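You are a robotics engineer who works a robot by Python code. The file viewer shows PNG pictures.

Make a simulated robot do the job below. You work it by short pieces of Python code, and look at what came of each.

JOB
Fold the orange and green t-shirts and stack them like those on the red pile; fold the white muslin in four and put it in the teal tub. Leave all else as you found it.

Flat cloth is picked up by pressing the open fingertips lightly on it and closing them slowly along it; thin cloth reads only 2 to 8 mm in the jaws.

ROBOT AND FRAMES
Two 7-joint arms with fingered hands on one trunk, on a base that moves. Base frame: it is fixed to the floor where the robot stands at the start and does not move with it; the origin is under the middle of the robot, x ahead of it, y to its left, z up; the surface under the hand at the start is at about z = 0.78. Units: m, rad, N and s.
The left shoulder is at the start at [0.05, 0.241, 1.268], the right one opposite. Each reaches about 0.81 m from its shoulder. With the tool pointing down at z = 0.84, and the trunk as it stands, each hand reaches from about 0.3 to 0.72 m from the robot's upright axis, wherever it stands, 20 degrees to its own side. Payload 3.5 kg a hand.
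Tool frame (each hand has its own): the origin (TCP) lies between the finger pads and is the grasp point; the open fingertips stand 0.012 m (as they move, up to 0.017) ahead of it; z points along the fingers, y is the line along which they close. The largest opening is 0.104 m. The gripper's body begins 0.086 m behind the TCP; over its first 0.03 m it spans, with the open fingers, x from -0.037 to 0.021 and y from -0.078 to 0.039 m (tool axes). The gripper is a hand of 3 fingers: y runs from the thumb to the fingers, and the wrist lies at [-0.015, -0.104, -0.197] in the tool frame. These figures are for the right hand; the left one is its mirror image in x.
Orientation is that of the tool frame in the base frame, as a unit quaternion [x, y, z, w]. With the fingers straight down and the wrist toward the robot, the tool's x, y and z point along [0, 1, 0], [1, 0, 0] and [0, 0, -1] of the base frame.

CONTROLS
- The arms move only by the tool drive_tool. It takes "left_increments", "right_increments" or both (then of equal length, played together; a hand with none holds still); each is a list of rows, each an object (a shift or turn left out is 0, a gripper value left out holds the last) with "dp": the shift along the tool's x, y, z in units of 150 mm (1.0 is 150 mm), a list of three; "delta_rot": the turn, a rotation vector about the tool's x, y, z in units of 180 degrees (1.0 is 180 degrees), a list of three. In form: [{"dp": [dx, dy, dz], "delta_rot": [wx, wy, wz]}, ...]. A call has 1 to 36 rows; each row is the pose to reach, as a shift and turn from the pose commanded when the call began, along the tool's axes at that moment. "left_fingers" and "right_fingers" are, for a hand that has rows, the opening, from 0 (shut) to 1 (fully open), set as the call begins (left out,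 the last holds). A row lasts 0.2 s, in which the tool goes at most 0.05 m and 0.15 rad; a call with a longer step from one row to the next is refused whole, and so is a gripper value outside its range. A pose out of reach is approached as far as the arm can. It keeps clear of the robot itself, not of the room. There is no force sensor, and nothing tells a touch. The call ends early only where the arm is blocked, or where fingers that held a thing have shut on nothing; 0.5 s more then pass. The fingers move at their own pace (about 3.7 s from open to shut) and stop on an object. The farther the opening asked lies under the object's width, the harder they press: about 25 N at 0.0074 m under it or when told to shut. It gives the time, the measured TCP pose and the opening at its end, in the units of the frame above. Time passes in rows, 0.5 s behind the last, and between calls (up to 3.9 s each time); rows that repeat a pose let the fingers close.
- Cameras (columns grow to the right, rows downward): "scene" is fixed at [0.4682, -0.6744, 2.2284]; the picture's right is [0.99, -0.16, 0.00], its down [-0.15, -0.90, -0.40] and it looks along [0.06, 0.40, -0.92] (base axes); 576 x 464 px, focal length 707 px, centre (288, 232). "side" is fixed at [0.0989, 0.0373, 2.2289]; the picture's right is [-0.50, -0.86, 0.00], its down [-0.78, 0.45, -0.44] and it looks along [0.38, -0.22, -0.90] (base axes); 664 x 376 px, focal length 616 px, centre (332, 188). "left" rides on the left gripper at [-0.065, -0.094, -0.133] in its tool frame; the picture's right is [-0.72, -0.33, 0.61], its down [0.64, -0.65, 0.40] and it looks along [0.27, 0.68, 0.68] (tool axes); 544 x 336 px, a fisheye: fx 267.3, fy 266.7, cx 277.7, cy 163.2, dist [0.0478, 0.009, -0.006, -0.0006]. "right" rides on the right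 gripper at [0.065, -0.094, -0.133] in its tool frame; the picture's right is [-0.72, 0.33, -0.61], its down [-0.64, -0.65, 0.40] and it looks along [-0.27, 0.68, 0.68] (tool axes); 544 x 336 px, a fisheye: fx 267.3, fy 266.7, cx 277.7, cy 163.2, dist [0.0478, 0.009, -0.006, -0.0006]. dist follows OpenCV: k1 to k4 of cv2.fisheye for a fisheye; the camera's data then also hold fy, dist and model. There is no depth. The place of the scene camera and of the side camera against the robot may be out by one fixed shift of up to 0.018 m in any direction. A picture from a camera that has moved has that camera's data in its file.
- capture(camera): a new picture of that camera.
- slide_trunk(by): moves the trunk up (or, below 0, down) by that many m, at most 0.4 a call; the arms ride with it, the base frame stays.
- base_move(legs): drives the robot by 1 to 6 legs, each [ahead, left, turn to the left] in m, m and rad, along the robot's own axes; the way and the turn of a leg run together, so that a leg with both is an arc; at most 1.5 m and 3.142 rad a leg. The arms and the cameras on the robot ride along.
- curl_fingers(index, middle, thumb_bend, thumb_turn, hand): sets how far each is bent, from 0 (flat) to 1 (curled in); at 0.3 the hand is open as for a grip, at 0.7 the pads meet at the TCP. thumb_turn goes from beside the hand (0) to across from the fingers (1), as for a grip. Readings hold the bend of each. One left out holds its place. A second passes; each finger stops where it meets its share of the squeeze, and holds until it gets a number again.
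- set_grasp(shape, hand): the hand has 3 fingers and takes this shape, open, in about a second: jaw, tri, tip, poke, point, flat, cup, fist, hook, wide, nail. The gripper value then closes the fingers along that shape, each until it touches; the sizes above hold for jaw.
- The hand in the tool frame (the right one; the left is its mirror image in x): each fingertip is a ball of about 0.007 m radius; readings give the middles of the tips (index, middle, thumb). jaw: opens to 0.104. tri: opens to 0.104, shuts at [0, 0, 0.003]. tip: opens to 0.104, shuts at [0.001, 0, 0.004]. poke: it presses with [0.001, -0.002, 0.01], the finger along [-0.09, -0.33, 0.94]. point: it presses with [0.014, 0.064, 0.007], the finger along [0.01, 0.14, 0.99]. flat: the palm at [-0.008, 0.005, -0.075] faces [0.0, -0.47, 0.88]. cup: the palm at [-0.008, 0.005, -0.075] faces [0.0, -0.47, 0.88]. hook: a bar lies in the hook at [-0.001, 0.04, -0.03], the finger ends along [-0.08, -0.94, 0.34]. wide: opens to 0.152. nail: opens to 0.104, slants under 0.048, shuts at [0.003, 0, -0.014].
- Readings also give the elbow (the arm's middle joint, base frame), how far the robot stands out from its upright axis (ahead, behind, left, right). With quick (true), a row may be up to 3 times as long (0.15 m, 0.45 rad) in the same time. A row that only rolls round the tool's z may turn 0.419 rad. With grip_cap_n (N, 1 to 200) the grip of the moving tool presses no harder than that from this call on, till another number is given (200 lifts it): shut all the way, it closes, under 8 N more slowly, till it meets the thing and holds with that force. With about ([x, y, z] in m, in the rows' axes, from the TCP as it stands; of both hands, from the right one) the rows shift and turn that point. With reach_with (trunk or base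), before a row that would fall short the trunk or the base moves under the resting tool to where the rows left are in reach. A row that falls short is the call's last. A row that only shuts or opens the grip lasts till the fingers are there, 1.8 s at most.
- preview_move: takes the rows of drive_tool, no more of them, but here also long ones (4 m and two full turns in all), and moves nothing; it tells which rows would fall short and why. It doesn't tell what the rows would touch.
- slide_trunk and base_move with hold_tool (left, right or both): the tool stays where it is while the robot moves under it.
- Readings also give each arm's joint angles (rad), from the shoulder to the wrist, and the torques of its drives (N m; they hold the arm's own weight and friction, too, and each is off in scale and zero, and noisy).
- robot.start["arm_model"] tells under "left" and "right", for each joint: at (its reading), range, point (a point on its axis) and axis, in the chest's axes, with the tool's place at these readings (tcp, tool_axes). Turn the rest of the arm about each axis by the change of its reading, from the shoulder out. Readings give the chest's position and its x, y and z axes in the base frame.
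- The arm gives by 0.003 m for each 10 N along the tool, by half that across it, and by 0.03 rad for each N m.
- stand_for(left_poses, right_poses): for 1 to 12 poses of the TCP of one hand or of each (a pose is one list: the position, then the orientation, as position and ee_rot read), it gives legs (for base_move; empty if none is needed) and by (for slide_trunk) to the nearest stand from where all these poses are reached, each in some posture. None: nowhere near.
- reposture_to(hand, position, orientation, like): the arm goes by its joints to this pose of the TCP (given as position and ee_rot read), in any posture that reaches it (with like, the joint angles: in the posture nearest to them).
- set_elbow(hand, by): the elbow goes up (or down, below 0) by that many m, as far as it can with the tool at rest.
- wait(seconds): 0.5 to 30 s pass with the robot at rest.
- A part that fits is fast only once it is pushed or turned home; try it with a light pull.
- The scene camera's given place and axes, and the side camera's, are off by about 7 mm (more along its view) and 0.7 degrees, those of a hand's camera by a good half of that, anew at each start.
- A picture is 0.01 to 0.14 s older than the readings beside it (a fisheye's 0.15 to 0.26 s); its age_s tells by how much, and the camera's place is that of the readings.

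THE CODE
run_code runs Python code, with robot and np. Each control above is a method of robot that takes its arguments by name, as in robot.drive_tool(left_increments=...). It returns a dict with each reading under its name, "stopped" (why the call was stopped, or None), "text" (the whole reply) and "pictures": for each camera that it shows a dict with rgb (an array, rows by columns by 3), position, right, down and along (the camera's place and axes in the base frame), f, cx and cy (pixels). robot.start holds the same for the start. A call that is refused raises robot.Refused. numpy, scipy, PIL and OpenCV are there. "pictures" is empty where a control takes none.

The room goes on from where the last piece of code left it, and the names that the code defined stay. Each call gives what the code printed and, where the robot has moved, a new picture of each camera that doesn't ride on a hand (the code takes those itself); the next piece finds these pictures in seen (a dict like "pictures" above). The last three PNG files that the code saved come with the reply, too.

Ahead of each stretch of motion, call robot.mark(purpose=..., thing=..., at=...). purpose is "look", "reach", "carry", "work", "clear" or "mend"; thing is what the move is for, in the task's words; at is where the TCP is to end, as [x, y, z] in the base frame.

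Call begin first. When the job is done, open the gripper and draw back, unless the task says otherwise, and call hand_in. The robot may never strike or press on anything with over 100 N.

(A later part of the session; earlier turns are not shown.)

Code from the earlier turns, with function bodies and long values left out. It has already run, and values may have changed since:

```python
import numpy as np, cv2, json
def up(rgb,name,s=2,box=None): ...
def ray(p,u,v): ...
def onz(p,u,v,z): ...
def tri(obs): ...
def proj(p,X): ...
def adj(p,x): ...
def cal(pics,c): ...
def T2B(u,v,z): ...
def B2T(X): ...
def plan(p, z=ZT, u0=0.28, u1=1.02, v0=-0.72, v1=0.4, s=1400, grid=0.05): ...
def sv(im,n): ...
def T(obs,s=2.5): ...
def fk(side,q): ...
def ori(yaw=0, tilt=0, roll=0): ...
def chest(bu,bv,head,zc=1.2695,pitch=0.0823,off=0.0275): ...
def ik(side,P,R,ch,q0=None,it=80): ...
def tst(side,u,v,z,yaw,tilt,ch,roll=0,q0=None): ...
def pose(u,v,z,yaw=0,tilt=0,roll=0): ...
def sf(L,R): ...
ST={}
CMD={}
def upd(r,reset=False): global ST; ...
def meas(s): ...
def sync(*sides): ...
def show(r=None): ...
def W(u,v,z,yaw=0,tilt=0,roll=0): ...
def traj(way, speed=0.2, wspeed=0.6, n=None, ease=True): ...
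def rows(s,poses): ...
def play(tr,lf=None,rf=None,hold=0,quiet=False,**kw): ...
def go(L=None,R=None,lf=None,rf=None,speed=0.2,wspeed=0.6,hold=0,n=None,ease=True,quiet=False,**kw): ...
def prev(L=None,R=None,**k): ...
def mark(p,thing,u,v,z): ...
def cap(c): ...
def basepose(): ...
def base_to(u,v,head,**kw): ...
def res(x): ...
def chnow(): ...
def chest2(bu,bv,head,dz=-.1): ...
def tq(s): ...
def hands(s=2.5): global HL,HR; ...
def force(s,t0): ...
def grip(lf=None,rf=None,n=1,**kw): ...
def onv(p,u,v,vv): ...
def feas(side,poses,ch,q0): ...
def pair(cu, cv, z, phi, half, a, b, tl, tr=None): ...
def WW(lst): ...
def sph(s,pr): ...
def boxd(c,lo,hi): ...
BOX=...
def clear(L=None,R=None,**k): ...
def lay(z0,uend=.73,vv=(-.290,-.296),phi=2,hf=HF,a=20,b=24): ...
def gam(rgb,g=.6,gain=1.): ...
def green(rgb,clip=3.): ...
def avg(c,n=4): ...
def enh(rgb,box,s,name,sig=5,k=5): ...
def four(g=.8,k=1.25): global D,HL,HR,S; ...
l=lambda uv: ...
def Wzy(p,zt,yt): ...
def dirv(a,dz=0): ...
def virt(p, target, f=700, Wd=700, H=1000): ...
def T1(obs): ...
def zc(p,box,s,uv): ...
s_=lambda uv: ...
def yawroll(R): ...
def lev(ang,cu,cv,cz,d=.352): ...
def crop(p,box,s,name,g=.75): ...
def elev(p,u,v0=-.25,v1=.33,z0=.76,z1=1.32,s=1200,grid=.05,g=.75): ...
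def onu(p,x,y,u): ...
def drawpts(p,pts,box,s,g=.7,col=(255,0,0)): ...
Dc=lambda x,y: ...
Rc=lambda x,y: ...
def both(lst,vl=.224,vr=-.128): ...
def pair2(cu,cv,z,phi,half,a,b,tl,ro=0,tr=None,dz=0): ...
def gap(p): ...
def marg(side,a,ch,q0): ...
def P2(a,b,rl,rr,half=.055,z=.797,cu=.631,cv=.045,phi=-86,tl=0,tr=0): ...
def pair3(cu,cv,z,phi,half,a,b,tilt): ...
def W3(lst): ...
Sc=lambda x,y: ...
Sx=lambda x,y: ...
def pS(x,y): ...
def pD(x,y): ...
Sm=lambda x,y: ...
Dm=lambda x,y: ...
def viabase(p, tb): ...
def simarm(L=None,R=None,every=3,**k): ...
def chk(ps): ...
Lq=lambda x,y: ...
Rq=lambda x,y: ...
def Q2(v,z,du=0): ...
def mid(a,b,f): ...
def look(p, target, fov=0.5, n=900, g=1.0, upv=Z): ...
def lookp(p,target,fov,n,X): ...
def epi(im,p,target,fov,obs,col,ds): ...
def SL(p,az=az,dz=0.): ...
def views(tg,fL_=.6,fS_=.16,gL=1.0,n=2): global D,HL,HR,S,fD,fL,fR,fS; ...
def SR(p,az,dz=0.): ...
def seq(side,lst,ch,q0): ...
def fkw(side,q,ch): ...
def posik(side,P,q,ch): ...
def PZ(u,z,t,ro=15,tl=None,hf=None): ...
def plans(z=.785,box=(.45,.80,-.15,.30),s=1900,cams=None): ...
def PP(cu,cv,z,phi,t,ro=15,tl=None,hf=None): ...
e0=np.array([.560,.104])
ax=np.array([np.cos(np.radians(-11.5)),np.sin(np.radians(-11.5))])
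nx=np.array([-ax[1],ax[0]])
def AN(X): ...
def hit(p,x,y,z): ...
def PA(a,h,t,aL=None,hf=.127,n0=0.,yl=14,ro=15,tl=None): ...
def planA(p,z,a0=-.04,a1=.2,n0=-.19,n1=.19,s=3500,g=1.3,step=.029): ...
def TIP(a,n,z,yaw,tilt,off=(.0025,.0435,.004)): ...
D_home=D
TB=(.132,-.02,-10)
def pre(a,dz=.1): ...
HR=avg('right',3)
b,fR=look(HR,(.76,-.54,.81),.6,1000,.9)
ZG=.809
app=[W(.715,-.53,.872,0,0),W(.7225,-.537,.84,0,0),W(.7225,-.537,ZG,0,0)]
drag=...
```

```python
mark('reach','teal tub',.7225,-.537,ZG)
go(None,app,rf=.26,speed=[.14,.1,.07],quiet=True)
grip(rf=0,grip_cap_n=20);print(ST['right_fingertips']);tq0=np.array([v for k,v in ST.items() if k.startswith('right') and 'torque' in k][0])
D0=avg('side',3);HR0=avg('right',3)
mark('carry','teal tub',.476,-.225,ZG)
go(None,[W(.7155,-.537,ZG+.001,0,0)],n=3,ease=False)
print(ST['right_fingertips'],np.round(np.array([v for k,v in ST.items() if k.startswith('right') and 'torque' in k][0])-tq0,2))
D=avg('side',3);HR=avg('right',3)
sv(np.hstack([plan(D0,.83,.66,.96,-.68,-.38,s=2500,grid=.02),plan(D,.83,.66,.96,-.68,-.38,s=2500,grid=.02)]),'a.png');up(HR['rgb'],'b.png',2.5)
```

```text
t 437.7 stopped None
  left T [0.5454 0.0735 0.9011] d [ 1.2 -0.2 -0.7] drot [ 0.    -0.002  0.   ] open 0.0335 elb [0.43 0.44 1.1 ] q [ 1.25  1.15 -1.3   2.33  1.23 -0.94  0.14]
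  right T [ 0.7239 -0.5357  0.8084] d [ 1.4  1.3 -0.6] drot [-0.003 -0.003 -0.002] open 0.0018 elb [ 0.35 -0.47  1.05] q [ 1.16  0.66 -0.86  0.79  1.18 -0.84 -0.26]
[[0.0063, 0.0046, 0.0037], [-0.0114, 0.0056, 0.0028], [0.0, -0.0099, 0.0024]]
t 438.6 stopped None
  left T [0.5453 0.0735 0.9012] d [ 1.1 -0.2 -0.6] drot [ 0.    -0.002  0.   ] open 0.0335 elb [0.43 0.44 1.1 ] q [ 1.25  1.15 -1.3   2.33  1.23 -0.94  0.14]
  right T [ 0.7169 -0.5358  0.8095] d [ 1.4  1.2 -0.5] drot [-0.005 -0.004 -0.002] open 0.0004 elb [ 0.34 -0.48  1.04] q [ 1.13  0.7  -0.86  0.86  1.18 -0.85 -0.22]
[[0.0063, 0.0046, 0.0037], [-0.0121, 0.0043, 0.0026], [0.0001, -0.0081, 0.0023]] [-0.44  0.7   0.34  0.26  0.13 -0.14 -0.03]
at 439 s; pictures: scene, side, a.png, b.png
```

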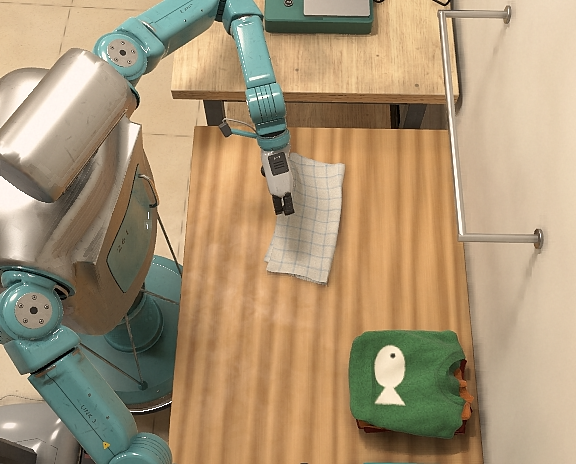

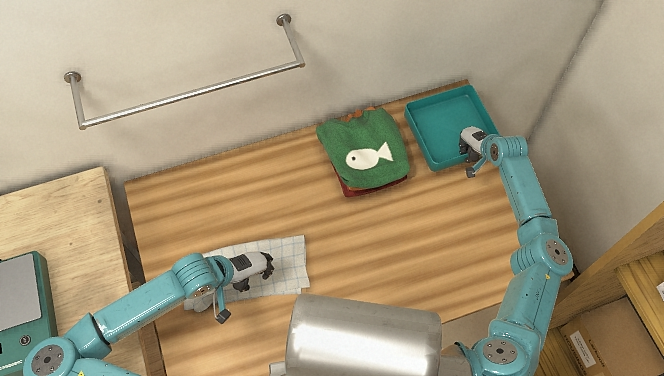

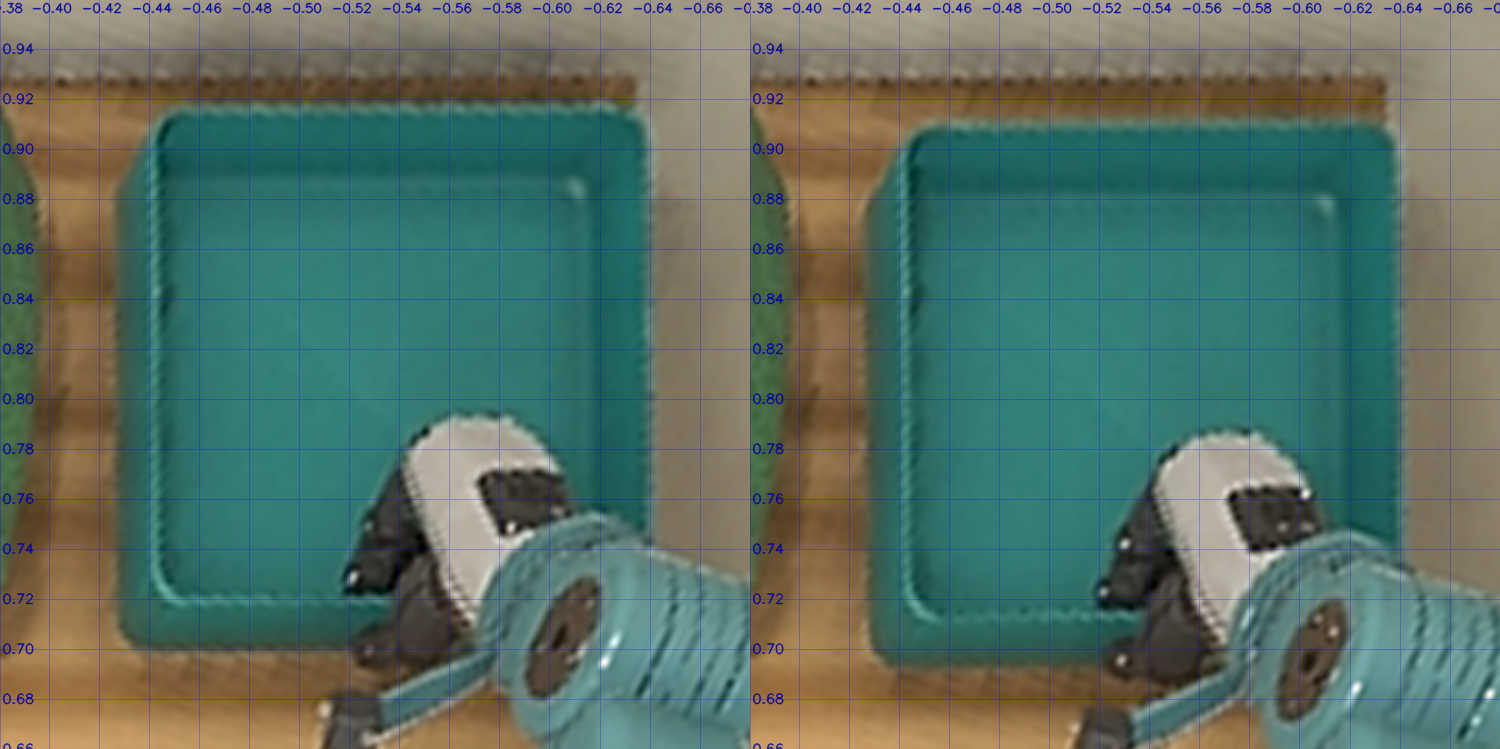

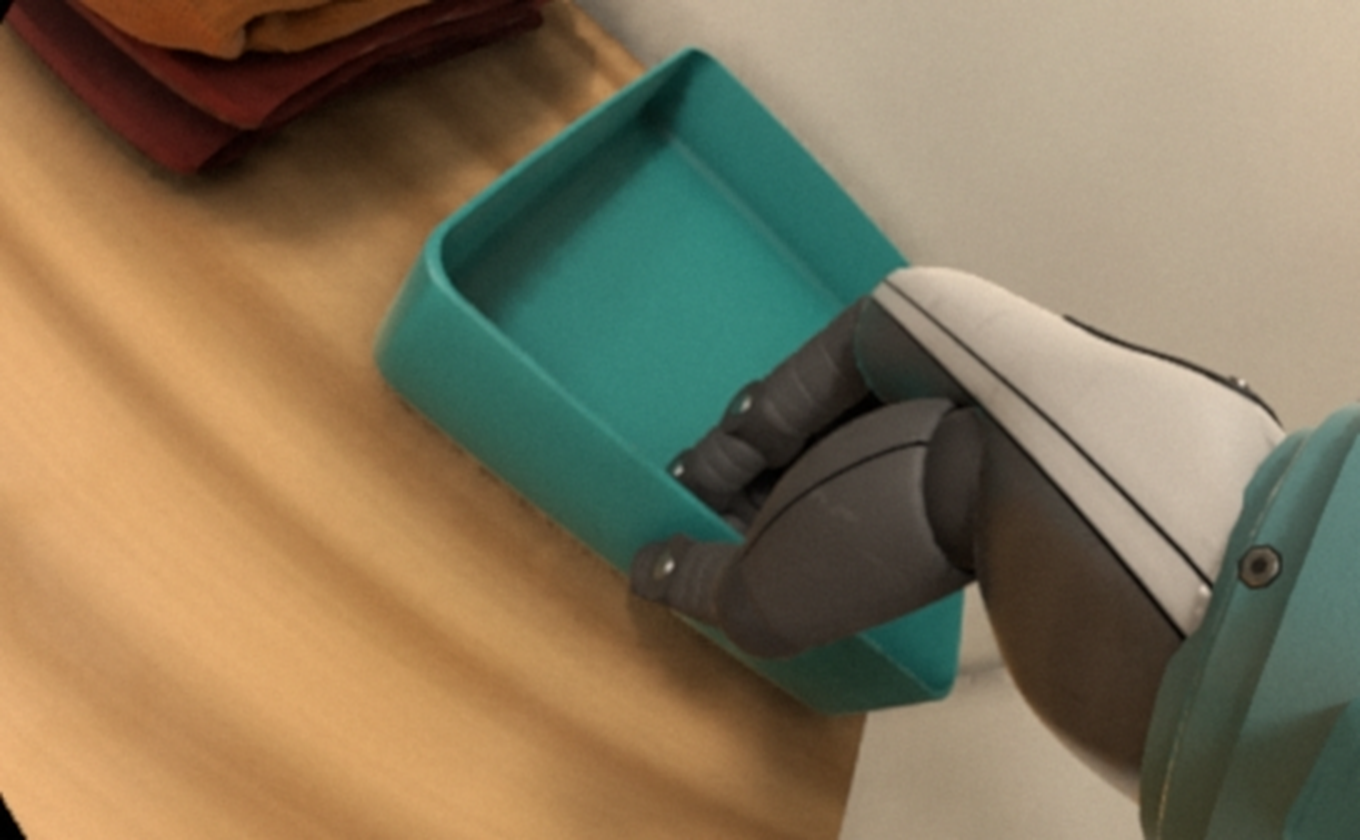

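```python
go(None,[W(.62,-.535,ZG+.002,0,0),W(.525,-.53,ZG+.002,0,0),W(.486,-.512,ZG+.002,0,0),W(.474,-.46,ZG+.002,0,0)],speed=.11)
print(ST['right_fingertips'])
D=avg('side',3);HR=avg('right',3);S=avg('scene',2)
sv(plan(D,.83,.40,.96,-.70,-.10,s=1800,grid=.05),'a.png');up(HR['rgb'],'b.png',2.5)
```

```text
t 442.0 stopped None
  left T [0.5454 0.0735 0.9011] d [ 1.2 -0.2 -0.7] drot [ 0.    -0.002  0.   ] open 0.0335 elb [0.43 0.44 1.1 ] q [ 1.25  1.15 -1.31  2.33  1.23 -0.94  0.14]
  right T [ 0.4756 -0.4594  0.8101] d [ 1.6  0.6 -0.9] drot [-0.006 -0.002  0.003] open 0.0004 elb [ 0.14 -0.57  1.14] q [ 0.45  1.51 -0.86  2.13  0.66 -0.61  0.86]
[[0.0063, 0.0046, 0.0037], [-0.0121, 0.0043, 0.0026], [0.0001, -0.0081, 0.0023]]
at 442 s; pictures: scene, side, a.png, b.png
```

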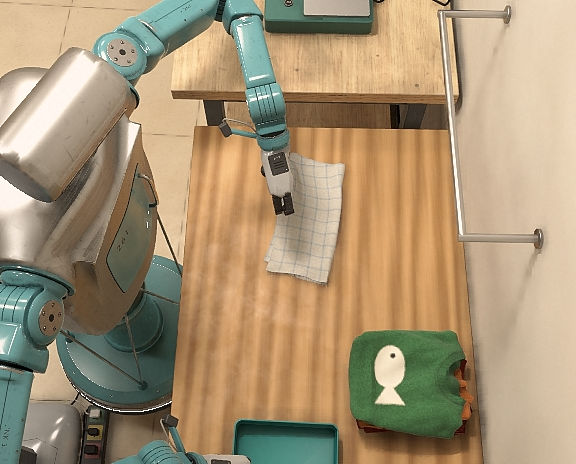

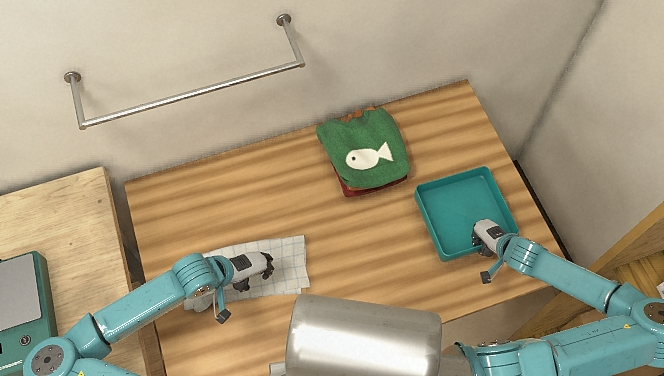

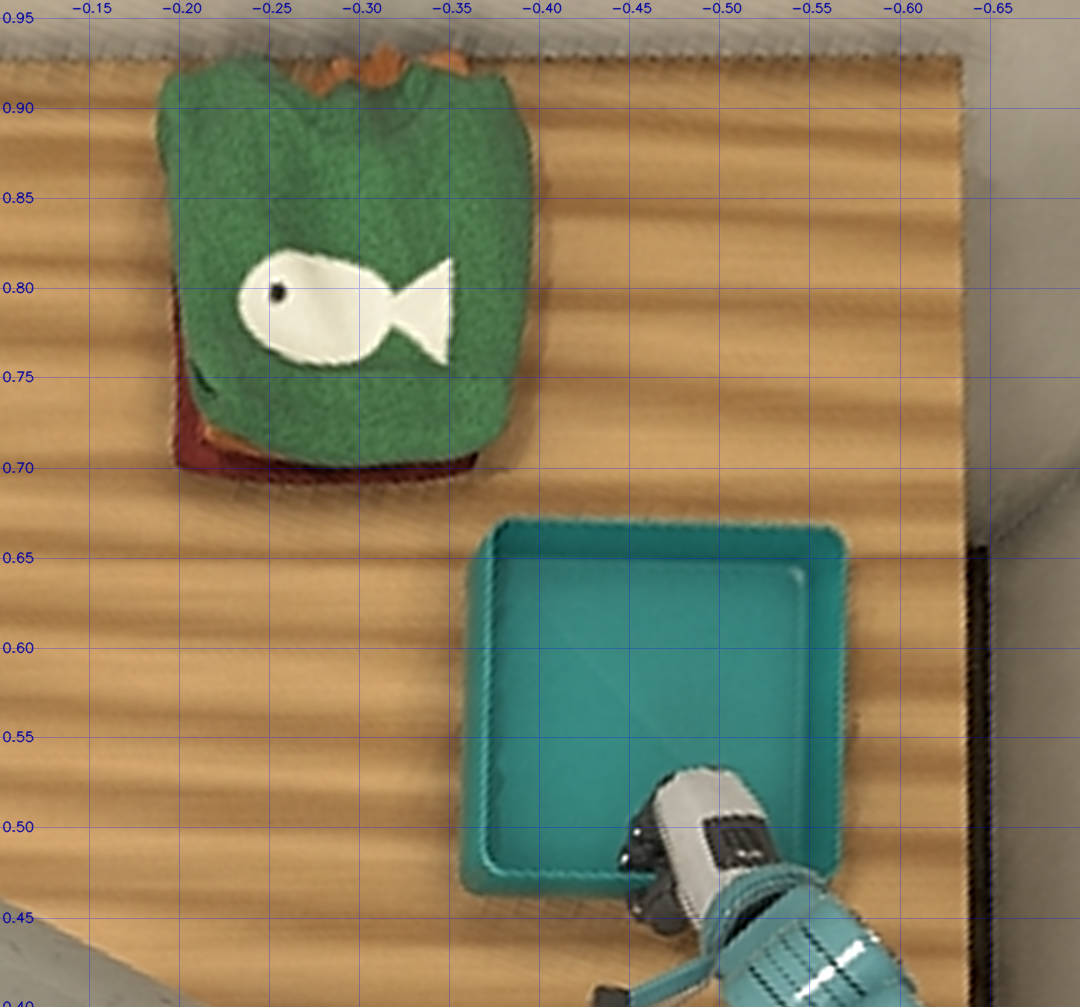

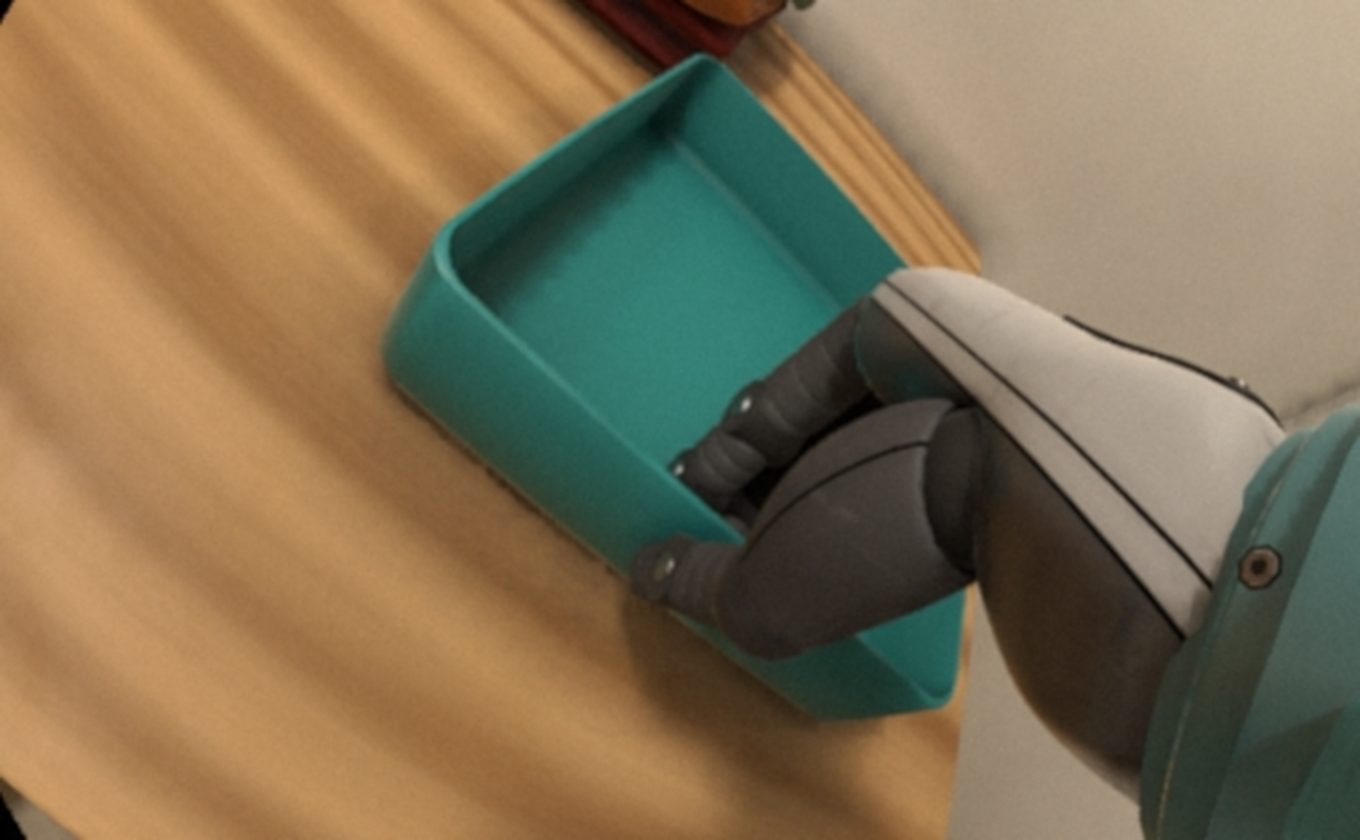

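```python
go(None,[W(.474,-.34,ZG+.002,.5,0),W(.475,-.235,ZG+.0015,1,0),W(.475,-.222,ZG+.0005,1,0)],speed=[.12,.12,.06],quiet=True)
grip(rf=.26)
D=avg('side',3);S=avg('scene',3);HL=avg('left',3)
sv(np.hstack([plan(D,.83,.42,.76,-.36,.05,s=2000,grid=.05),plan(S,.83,.42,.76,-.36,.05,s=2000,grid=.05)]),'a.png')
sv(np.vstack([planA(S,.787,a0=-.05,a1=.15,n0=-.2,n1=.1),planA(HL,.787,a0=-.05,a1=.15,n0=-.2,n1=.1)]),'b.png')
def QQ(u,v,z,ph,t=0,h=.0435,tr=None):
    d=np.array([np.cos(np.radians(ph)),np.sin(np.radians(ph))])*h
    return (u-d[0],v-d[1],z,ph-88,t),(u+d[0],v+d[1],z,ph+88,-t if tr is None else tr)
pc=e0+.058*ax-.117*nx;print(pc)
G=QQ(*pc,.7912,-11.5);Gh=QQ(*pc,.835,-11.5)
Rp=[W(.48,-.222,.855,4,-2),W(.56,-.15,.885,40,0),W(*Gh[1])]
cl=B2T(CMD['left'][0])
Lp=[W(cl[0],cl[1]-.005,.90,-73,0),W(.548,.04,.885,-86,0),W(*Gh[0])]
clear(Lp+[W(*G[0])],Rp+[W(*G[1])]);simarm(Lp+[W(*G[0])],Rp+[W(*G[1])],every=3);prev(Lp+[W(*G[0])],Rp+[W(*G[1])])
```

```text
t 446.1 stopped None
  left T [0.5454 0.0736 0.9012] d [ 1.1 -0.1 -0.6] drot [ 0.    -0.002  0.   ] open 0.0335 elb [0.43 0.44 1.1 ] q [ 1.25  1.15 -1.31  2.33  1.23 -0.94  0.14]
  right T [ 0.475  -0.2214  0.808 ] d [-0.   0.6 -1.5] drot [ 0.001 -0.002 -0.002] open 0.0277 elb [ 0.23 -0.48  0.96] q [ 0.55  0.77 -1.03  2.4   0.18 -1.5   1.03]
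[ 0.5935 -0.0222]
14 {'hands': (0.021, 12)}
left 0.0 [ 1.22  1.1  -1.27  2.28  1.3  -0.95 -0.01] elb [0.44 0.43 1.09] wr [0.53 0.17 1.09]
left 0.0 [ 1.2   1.01 -1.25  2.2   1.37 -0.98 -0.18] elb [0.45 0.41 1.08] wr [0.55 0.15 1.09]
left 0.0 [ 1.18  0.89 -1.25  2.1   1.4  -1.02 -0.32] elb [0.47 0.39 1.06] wr [0.57 0.12 1.07]
left 0.0 [ 1.13  0.75 -1.27  1.95  1.41 -1.03 -0.49] elb [0.48 0.35 1.04] wr [0.58 0.09 1.04]
left 0.0 [ 1.03  0.71 -1.28  1.85  1.37 -0.97 -0.59] elb [0.47 0.34 1.01] wr [0.58 0.09 0.99]
right 0.0001 [ 0.84  0.82 -1.04  2.44  0.55 -1.49  0.91] elb [ 0.28 -0.5   1.  ] wr [ 0.4  -0.25  1.07]
right 0.0 [ 1.08  0.71 -1.16  2.2   0.8  -1.27  0.59] elb [ 0.33 -0.48  1.03] wr [ 0.47 -0.24  1.08]
right 0.0 [ 1.22  0.47 -1.25  1.84  1.06 -1.11  0.15] elb [ 0.39 -0.42  1.04] wr [ 0.55 -0.19  1.07]
right 0.0 [ 1.26  0.17 -1.3   1.34  1.34 -1.04 -0.45] elb [ 0.43 -0.34  1.04] wr [ 0.62 -0.14  1.04]
right 0.0 [ 1.18  0.12 -1.3   1.2   1.35 -0.98 -0.62] elb [ 0.42 -0.32  1.01] wr [ 0.63 -0.14  0.99]
14 rows: every row is in reach
left fingertips at the last pose, as now bent (base frame): [[0.527, -0.132, 0.787], [0.543, -0.139, 0.787], [0.549, -0.09, 0.788]]
right fingertips at the last pose, as now bent (base frame): [[0.623, -0.123, 0.785], [0.639, -0.13, 0.786], [0.612, -0.163, 0.788]]
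at 446 s; pictures: scene, side, a.png, b.png
```

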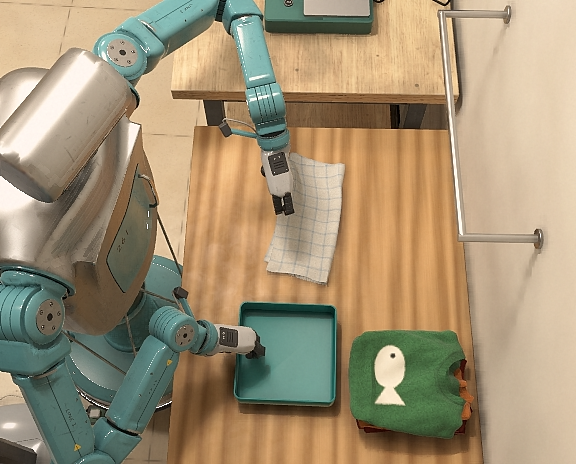

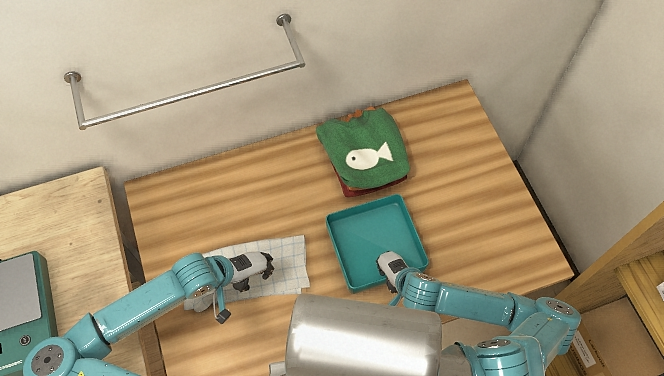

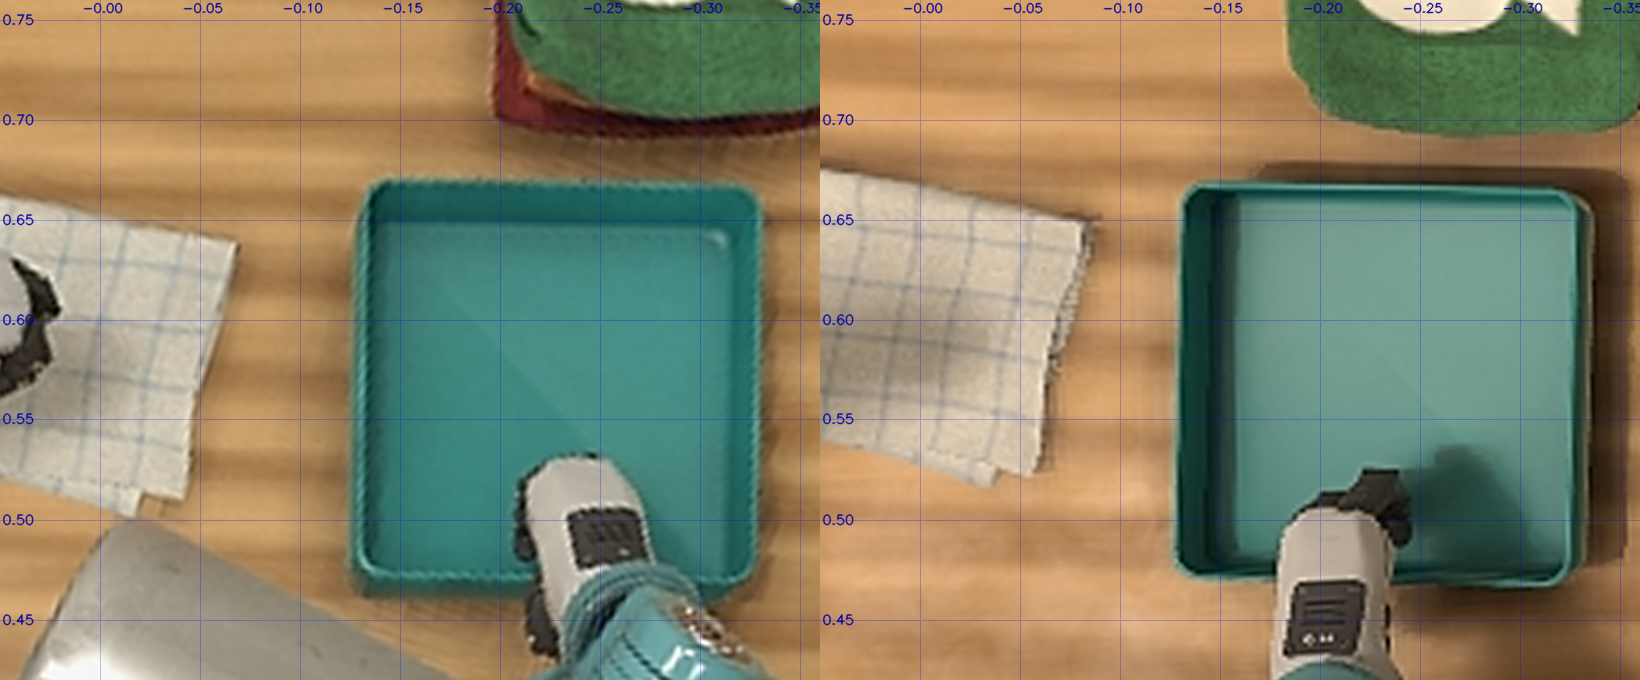

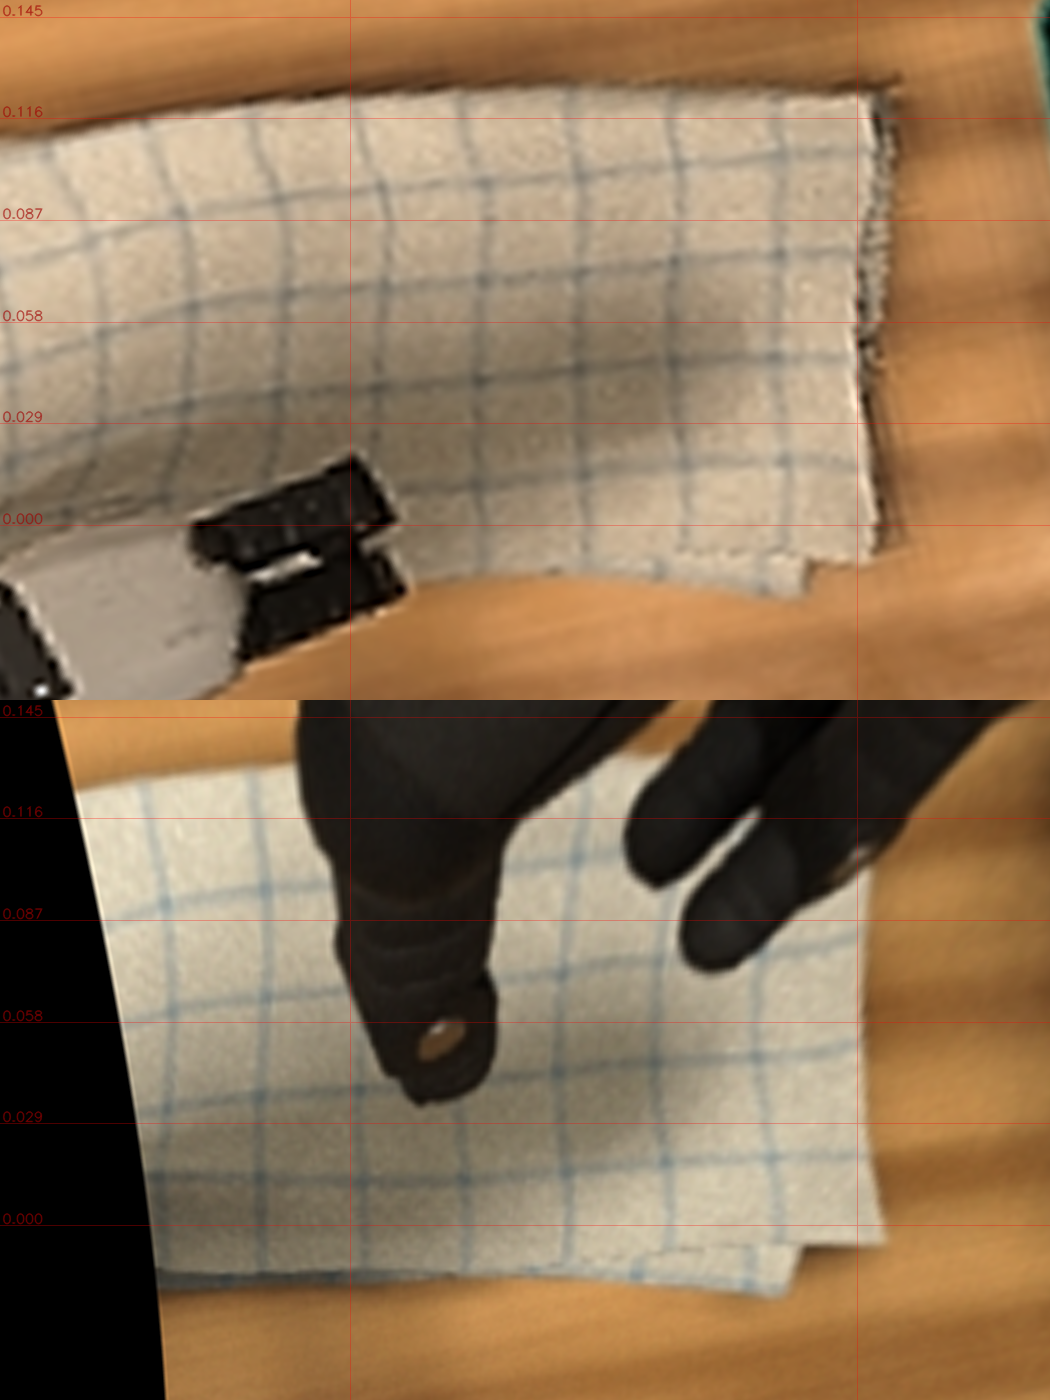

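```python
BOX['tubL']=((.47,-.134,.78),(.67,-.13,.83))
pc=e0+.059*ax-.113*nx
G=QQ(*pc,.7912,-11.5,h=.0425);Gh=QQ(*pc,.822,-11.5,h=.0425)
Rp=[W(.48,-.222,.855,4,-2),W(.555,-.15,.885,40,0),W(Gh[1][0]-.008,Gh[1][1]-.012,.86,70,0),W(*Gh[1])]
Lp=[W(cl[0],cl[1]-.005,.90,-73,0),W(.548,.04,.885,-86,0),W(Gh[0][0],Gh[0][1]+.008,.855,-96,0),W(*Gh[0])]
clear(Lp,Rp)
mark('reach','white muslin',*pc,.7912)
go(Lp,Rp,lf=.33,rf=.33,speed=.16,wspeed=.65)
HL=avg('left',3);HR=avg('right',3)
def tipsAN(s,pose):
    t=np.array(ST[s+'_fingertips']);X=B2T(pose[0]+t@pose[1].T);return np.array([AN(x) for x in X]),X[:,2]
ims=[]
for p in(HL,HR):
    im=planA(p,.786,a0=-.05,a1=.15,n0=-.2,n1=.0,s=4000,g=1.1)
    for s,g in zip(('left','right'),G):
        an,zz=tipsAN(s,W(*g))
        for a_,n_ in an: cv2.circle(im,(int((0-n_)*4000),int((.15-a_)*4000)),28,(0,200,0),1)
    ims.append(im)
sv(np.hstack(ims),'a.png');print(tipsAN('left',W(*G[0])),tipsAN('right',W(*G[1])))
```

```text
13 {'hands': (0.016, 10), 'r tubL': (0.055, 6)}
t 449.2 stopped None
  left T [ 0.5544 -0.0102  0.8215] d [ 0.8 -0.1 -0.5] drot [ 0.     0.002 -0.005] open 0.0346 elb [0.49 0.35 1.05] q [ 1.19  0.75 -1.4   1.9   1.46 -0.93 -0.54]
  right T [ 0.6366 -0.0253  0.8201] d [-0.3  1.6 -1.9] drot [ 0.001 -0.006 -0.003] open 0.032 elb [ 0.42 -0.32  1.  ] q [ 1.12  0.09 -1.13  1.25  1.22 -1.13 -0.6 ]
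(array([[ 0.0111, -0.1371],
       [ 0.0288, -0.1363],
       [ 0.0158, -0.0878]]), array([0.7866, 0.7871, 0.7877])) (array([[ 0.0964, -0.0881],
       [ 0.1133, -0.0897],
       [ 0.1004, -0.1374]]), array([0.7868, 0.7869, 0.7885]))
at 449 s; pictures: scene, side, a.png
```

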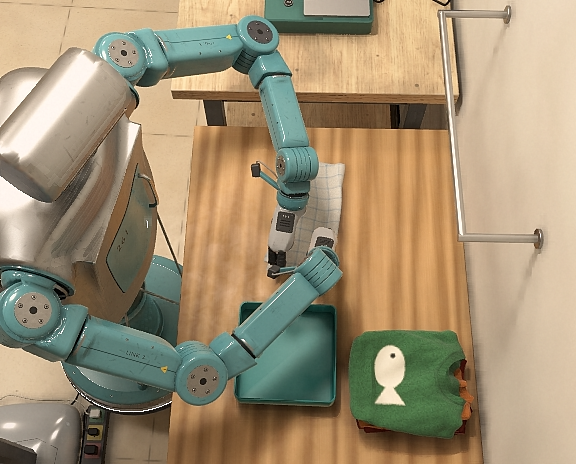

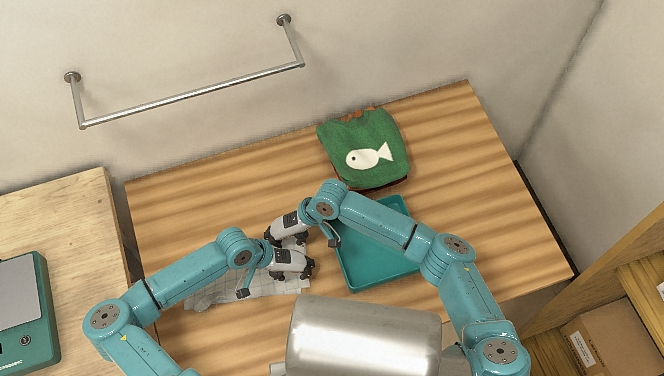

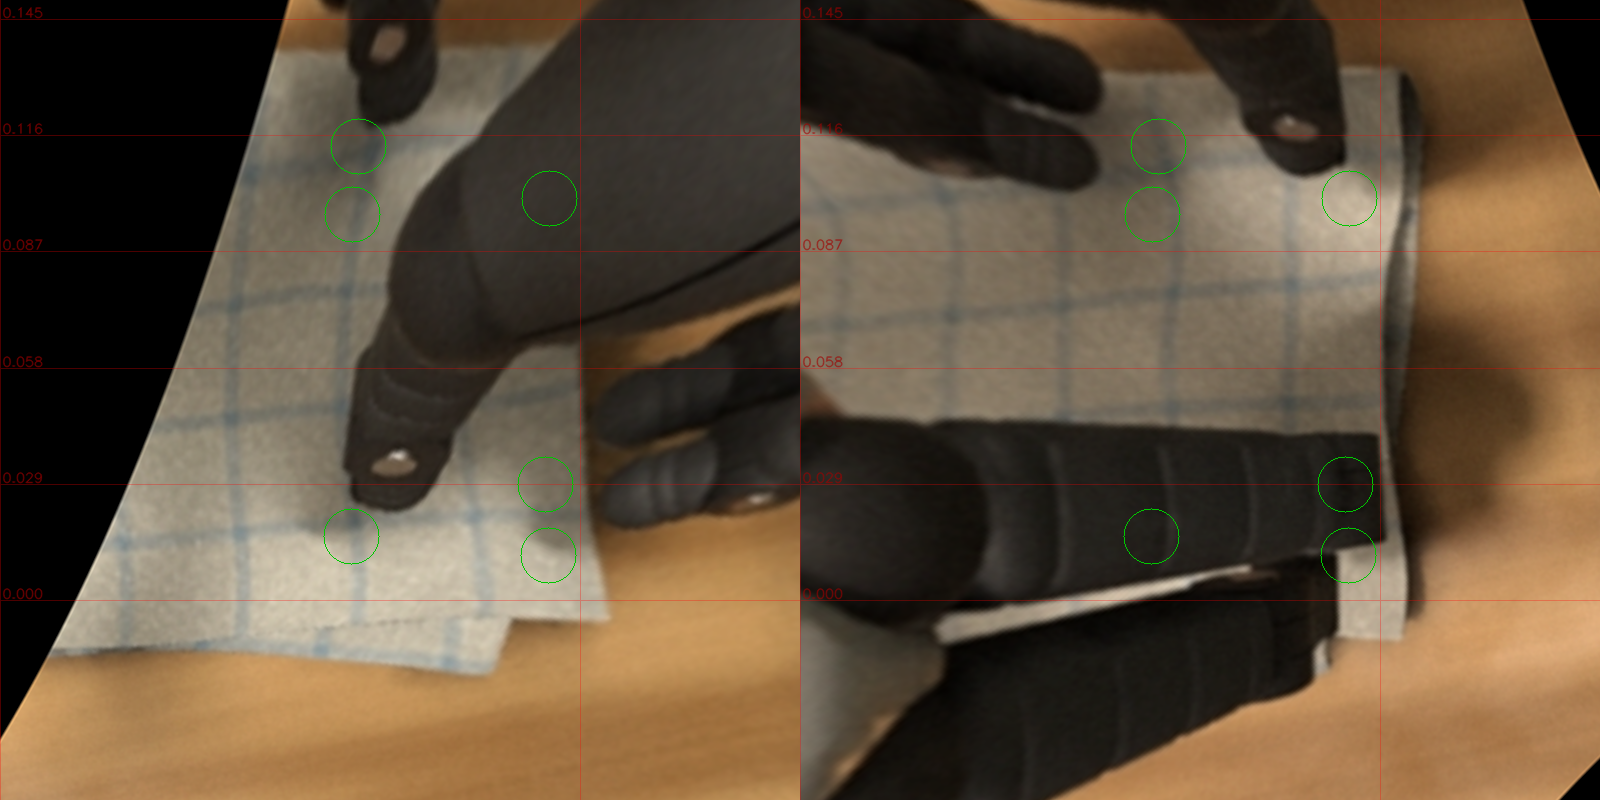

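```python
Gl=G[0][:2]+(.7914,)+G[0][3:];Gr=G[1][:2]+(.7926,)+G[1][3:]
go([W(*Gl)],[W(*Gr)],speed=.05)
print(ST['left_fingertips'],ST['right_fingertips'])
grip(lf=0,rf=0,grip_cap_n=11)
print(ST['left_fingertips'],ST['right_fingertips'])
four(1,1)
```

```text
t 450.7 stopped None
  left T [ 0.5544 -0.0107  0.7929] d [ 0.8 -0.6  1.5] drot [-0.002  0.002 -0.005] open 0.0353 elb [0.48 0.35 1.04] q [ 1.14  0.74 -1.42  1.84  1.43 -0.88 -0.59]
  right T [ 0.6372 -0.0248  0.7942] d [0.3 2.1 1.6] drot [ 0.001 -0.006 -0.001] open 0.0328 elb [ 0.41 -0.31  1.  ] q [ 1.09  0.07 -1.14  1.18  1.21 -1.08 -0.65]
[[-0.0062, 0.0239, 0.0046], [0.0115, 0.0237, 0.0041], [0.0002, -0.0252, 0.0035]] [[0.006, 0.0247, 0.0044], [-0.011, 0.0237, 0.0043], [0.0002, -0.0244, 0.0027]]
t 452.9 stopped None
  left T [ 0.5551 -0.0113  0.7939] d [ 1.4 -1.2  2.5] drot [-0.003  0.007  0.005] open 0.0 elb [0.48 0.35 1.04] q [ 1.14  0.73 -1.41  1.84  1.44 -0.88 -0.6 ]
  right T [ 0.6369 -0.0249  0.7937] d [-0.   2.1  1.1] drot [-0.002 -0.008 -0.003] open 0.0014 elb [ 0.41 -0.31  1.  ] q [ 1.09  0.07 -1.14  1.19  1.21 -1.08 -0.65]
[[-0.0049, 0.0056, 0.005], [0.0111, 0.0035, 0.0044], [0.001, -0.009, 0.0035]] [[0.0048, 0.0007, 0.0028], [-0.0113, 0.0005, 0.0042], [-0.0007, -0.0135, 0.0024]]
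at 453 s; pictures: scene, side, a.png, b.png
```

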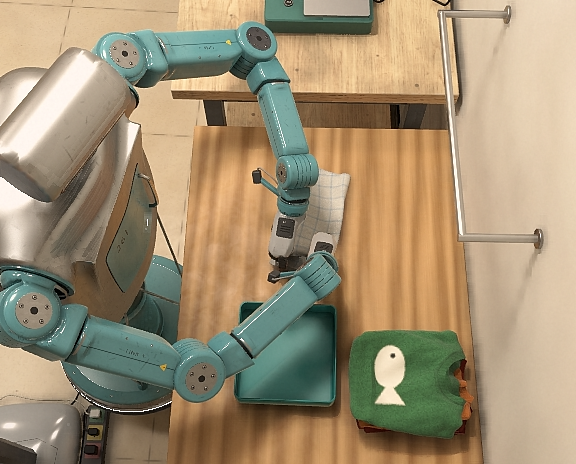

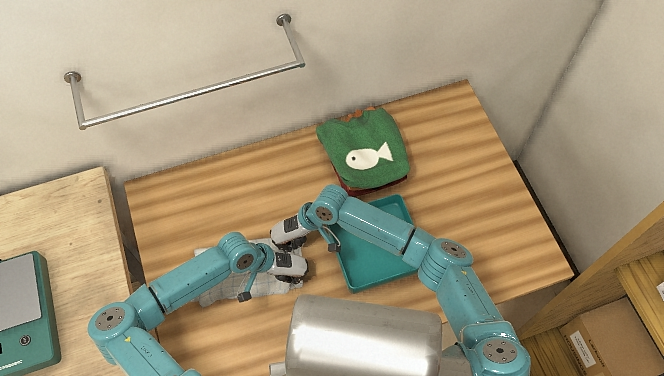

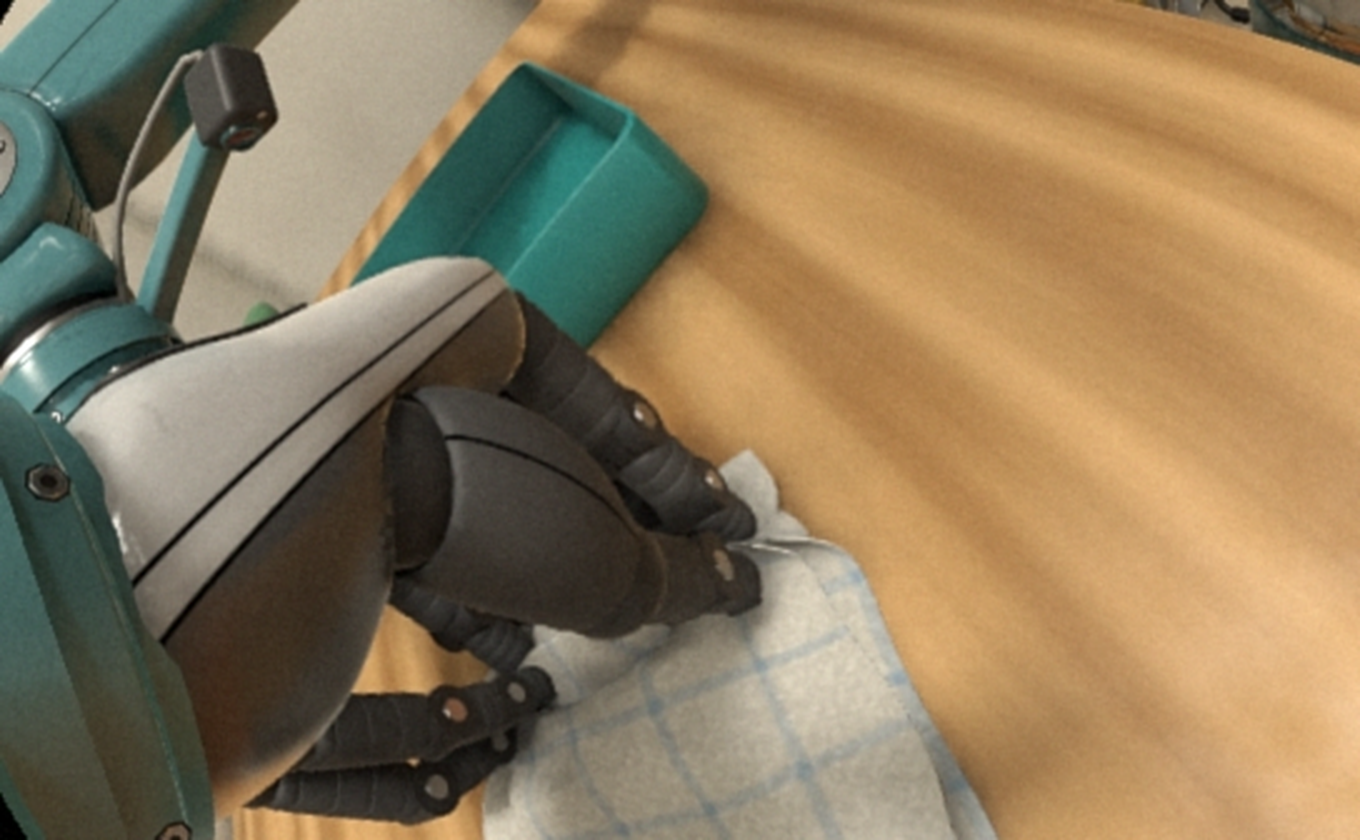

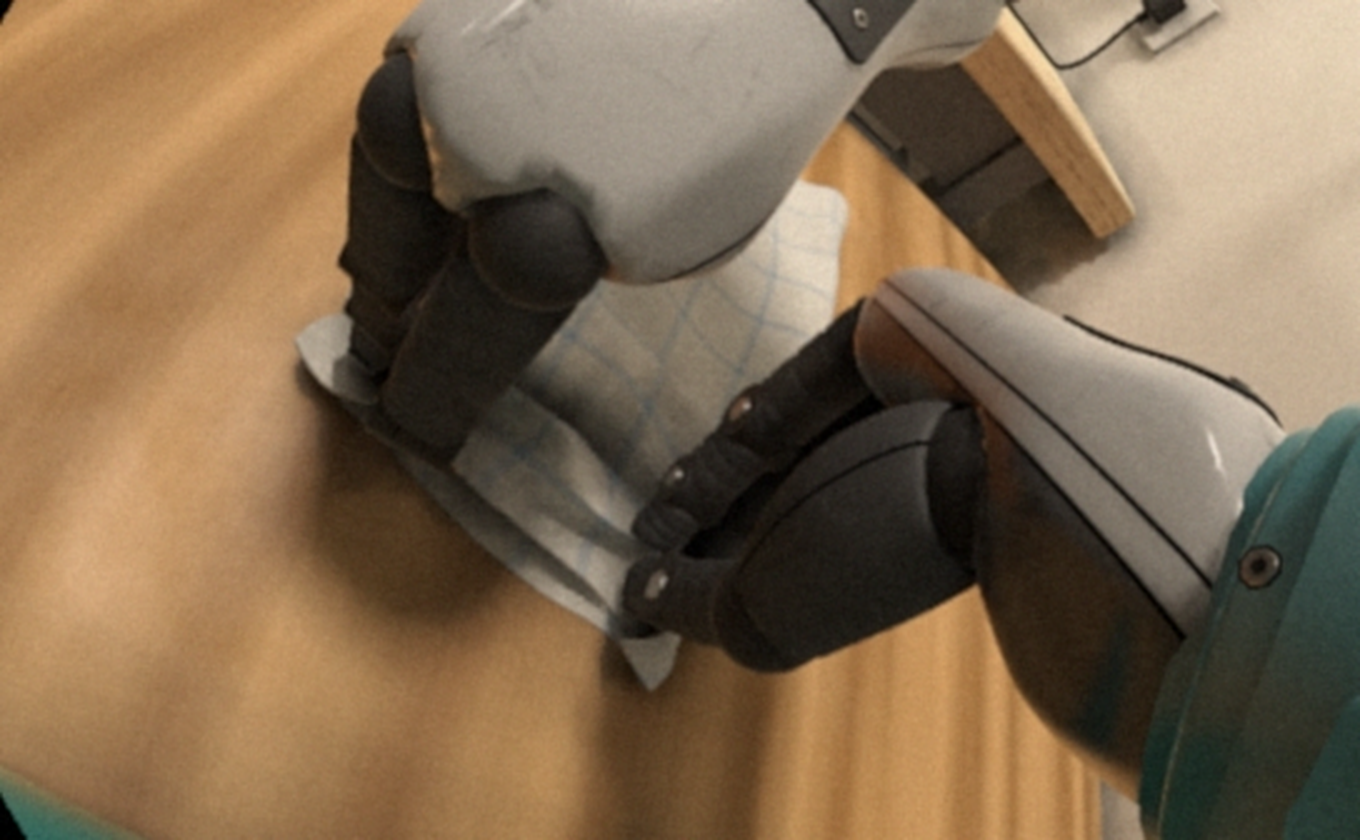

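```python
mark('carry','white muslin',.596,-.005,.845)
P=[QQ(pc[0]+.001,pc[1]+.004,.815,-11.5,h=.0425),QQ(pc[0]+.003,pc[1]+.018,.848,-11,h=.0425)]
go(*WW(P),speed=.06)
print(ST['left_fingertips'],ST['right_fingertips'])
HL=avg('left',3);HR=avg('right',3);S=avg('scene',3);D=avg('side',3)
a,fL=look(HL,(.57,.03,.81),.6,850,1.0);b,fR=look(HR,(.60,-.01,.82),.6,850,.9);sv(np.hstack([a,b]),'a.png')
i1,fS=look(S,(.59,.05,.81),.11,800,1.0);i2,fD=look(D,(.59,.05,.81),.11,800,1.0);sv(np.hstack([i1,i2]),'b.png')
```

```text
t 454.9 stopped None
  left T [0.5574 0.0071 0.8475] d [ 0.8 -0.6 -0.5] drot [-0.003  0.005  0.002] open 0.0 elb [0.48 0.37 1.06] q [ 1.24  0.82 -1.38  1.96  1.52 -0.96 -0.55]
  right T [ 0.64   -0.0072  0.847 ] d [ 0.   1.4 -1. ] drot [ 0.001 -0.006 -0.001] open 0.0011 elb [ 0.43 -0.3   1.02] q [ 1.17  0.04 -1.11  1.24  1.22 -1.18 -0.56]
[[-0.0049, 0.0056, 0.005], [0.0111, 0.0035, 0.0044], [0.001, -0.009, 0.0035]] [[0.0057, 0.0014, 0.0033], [-0.0113, 0.0005, 0.0042], [-0.0007, -0.0135, 0.0024]]
at 455 s; pictures: scene, side, a.png, b.png
```

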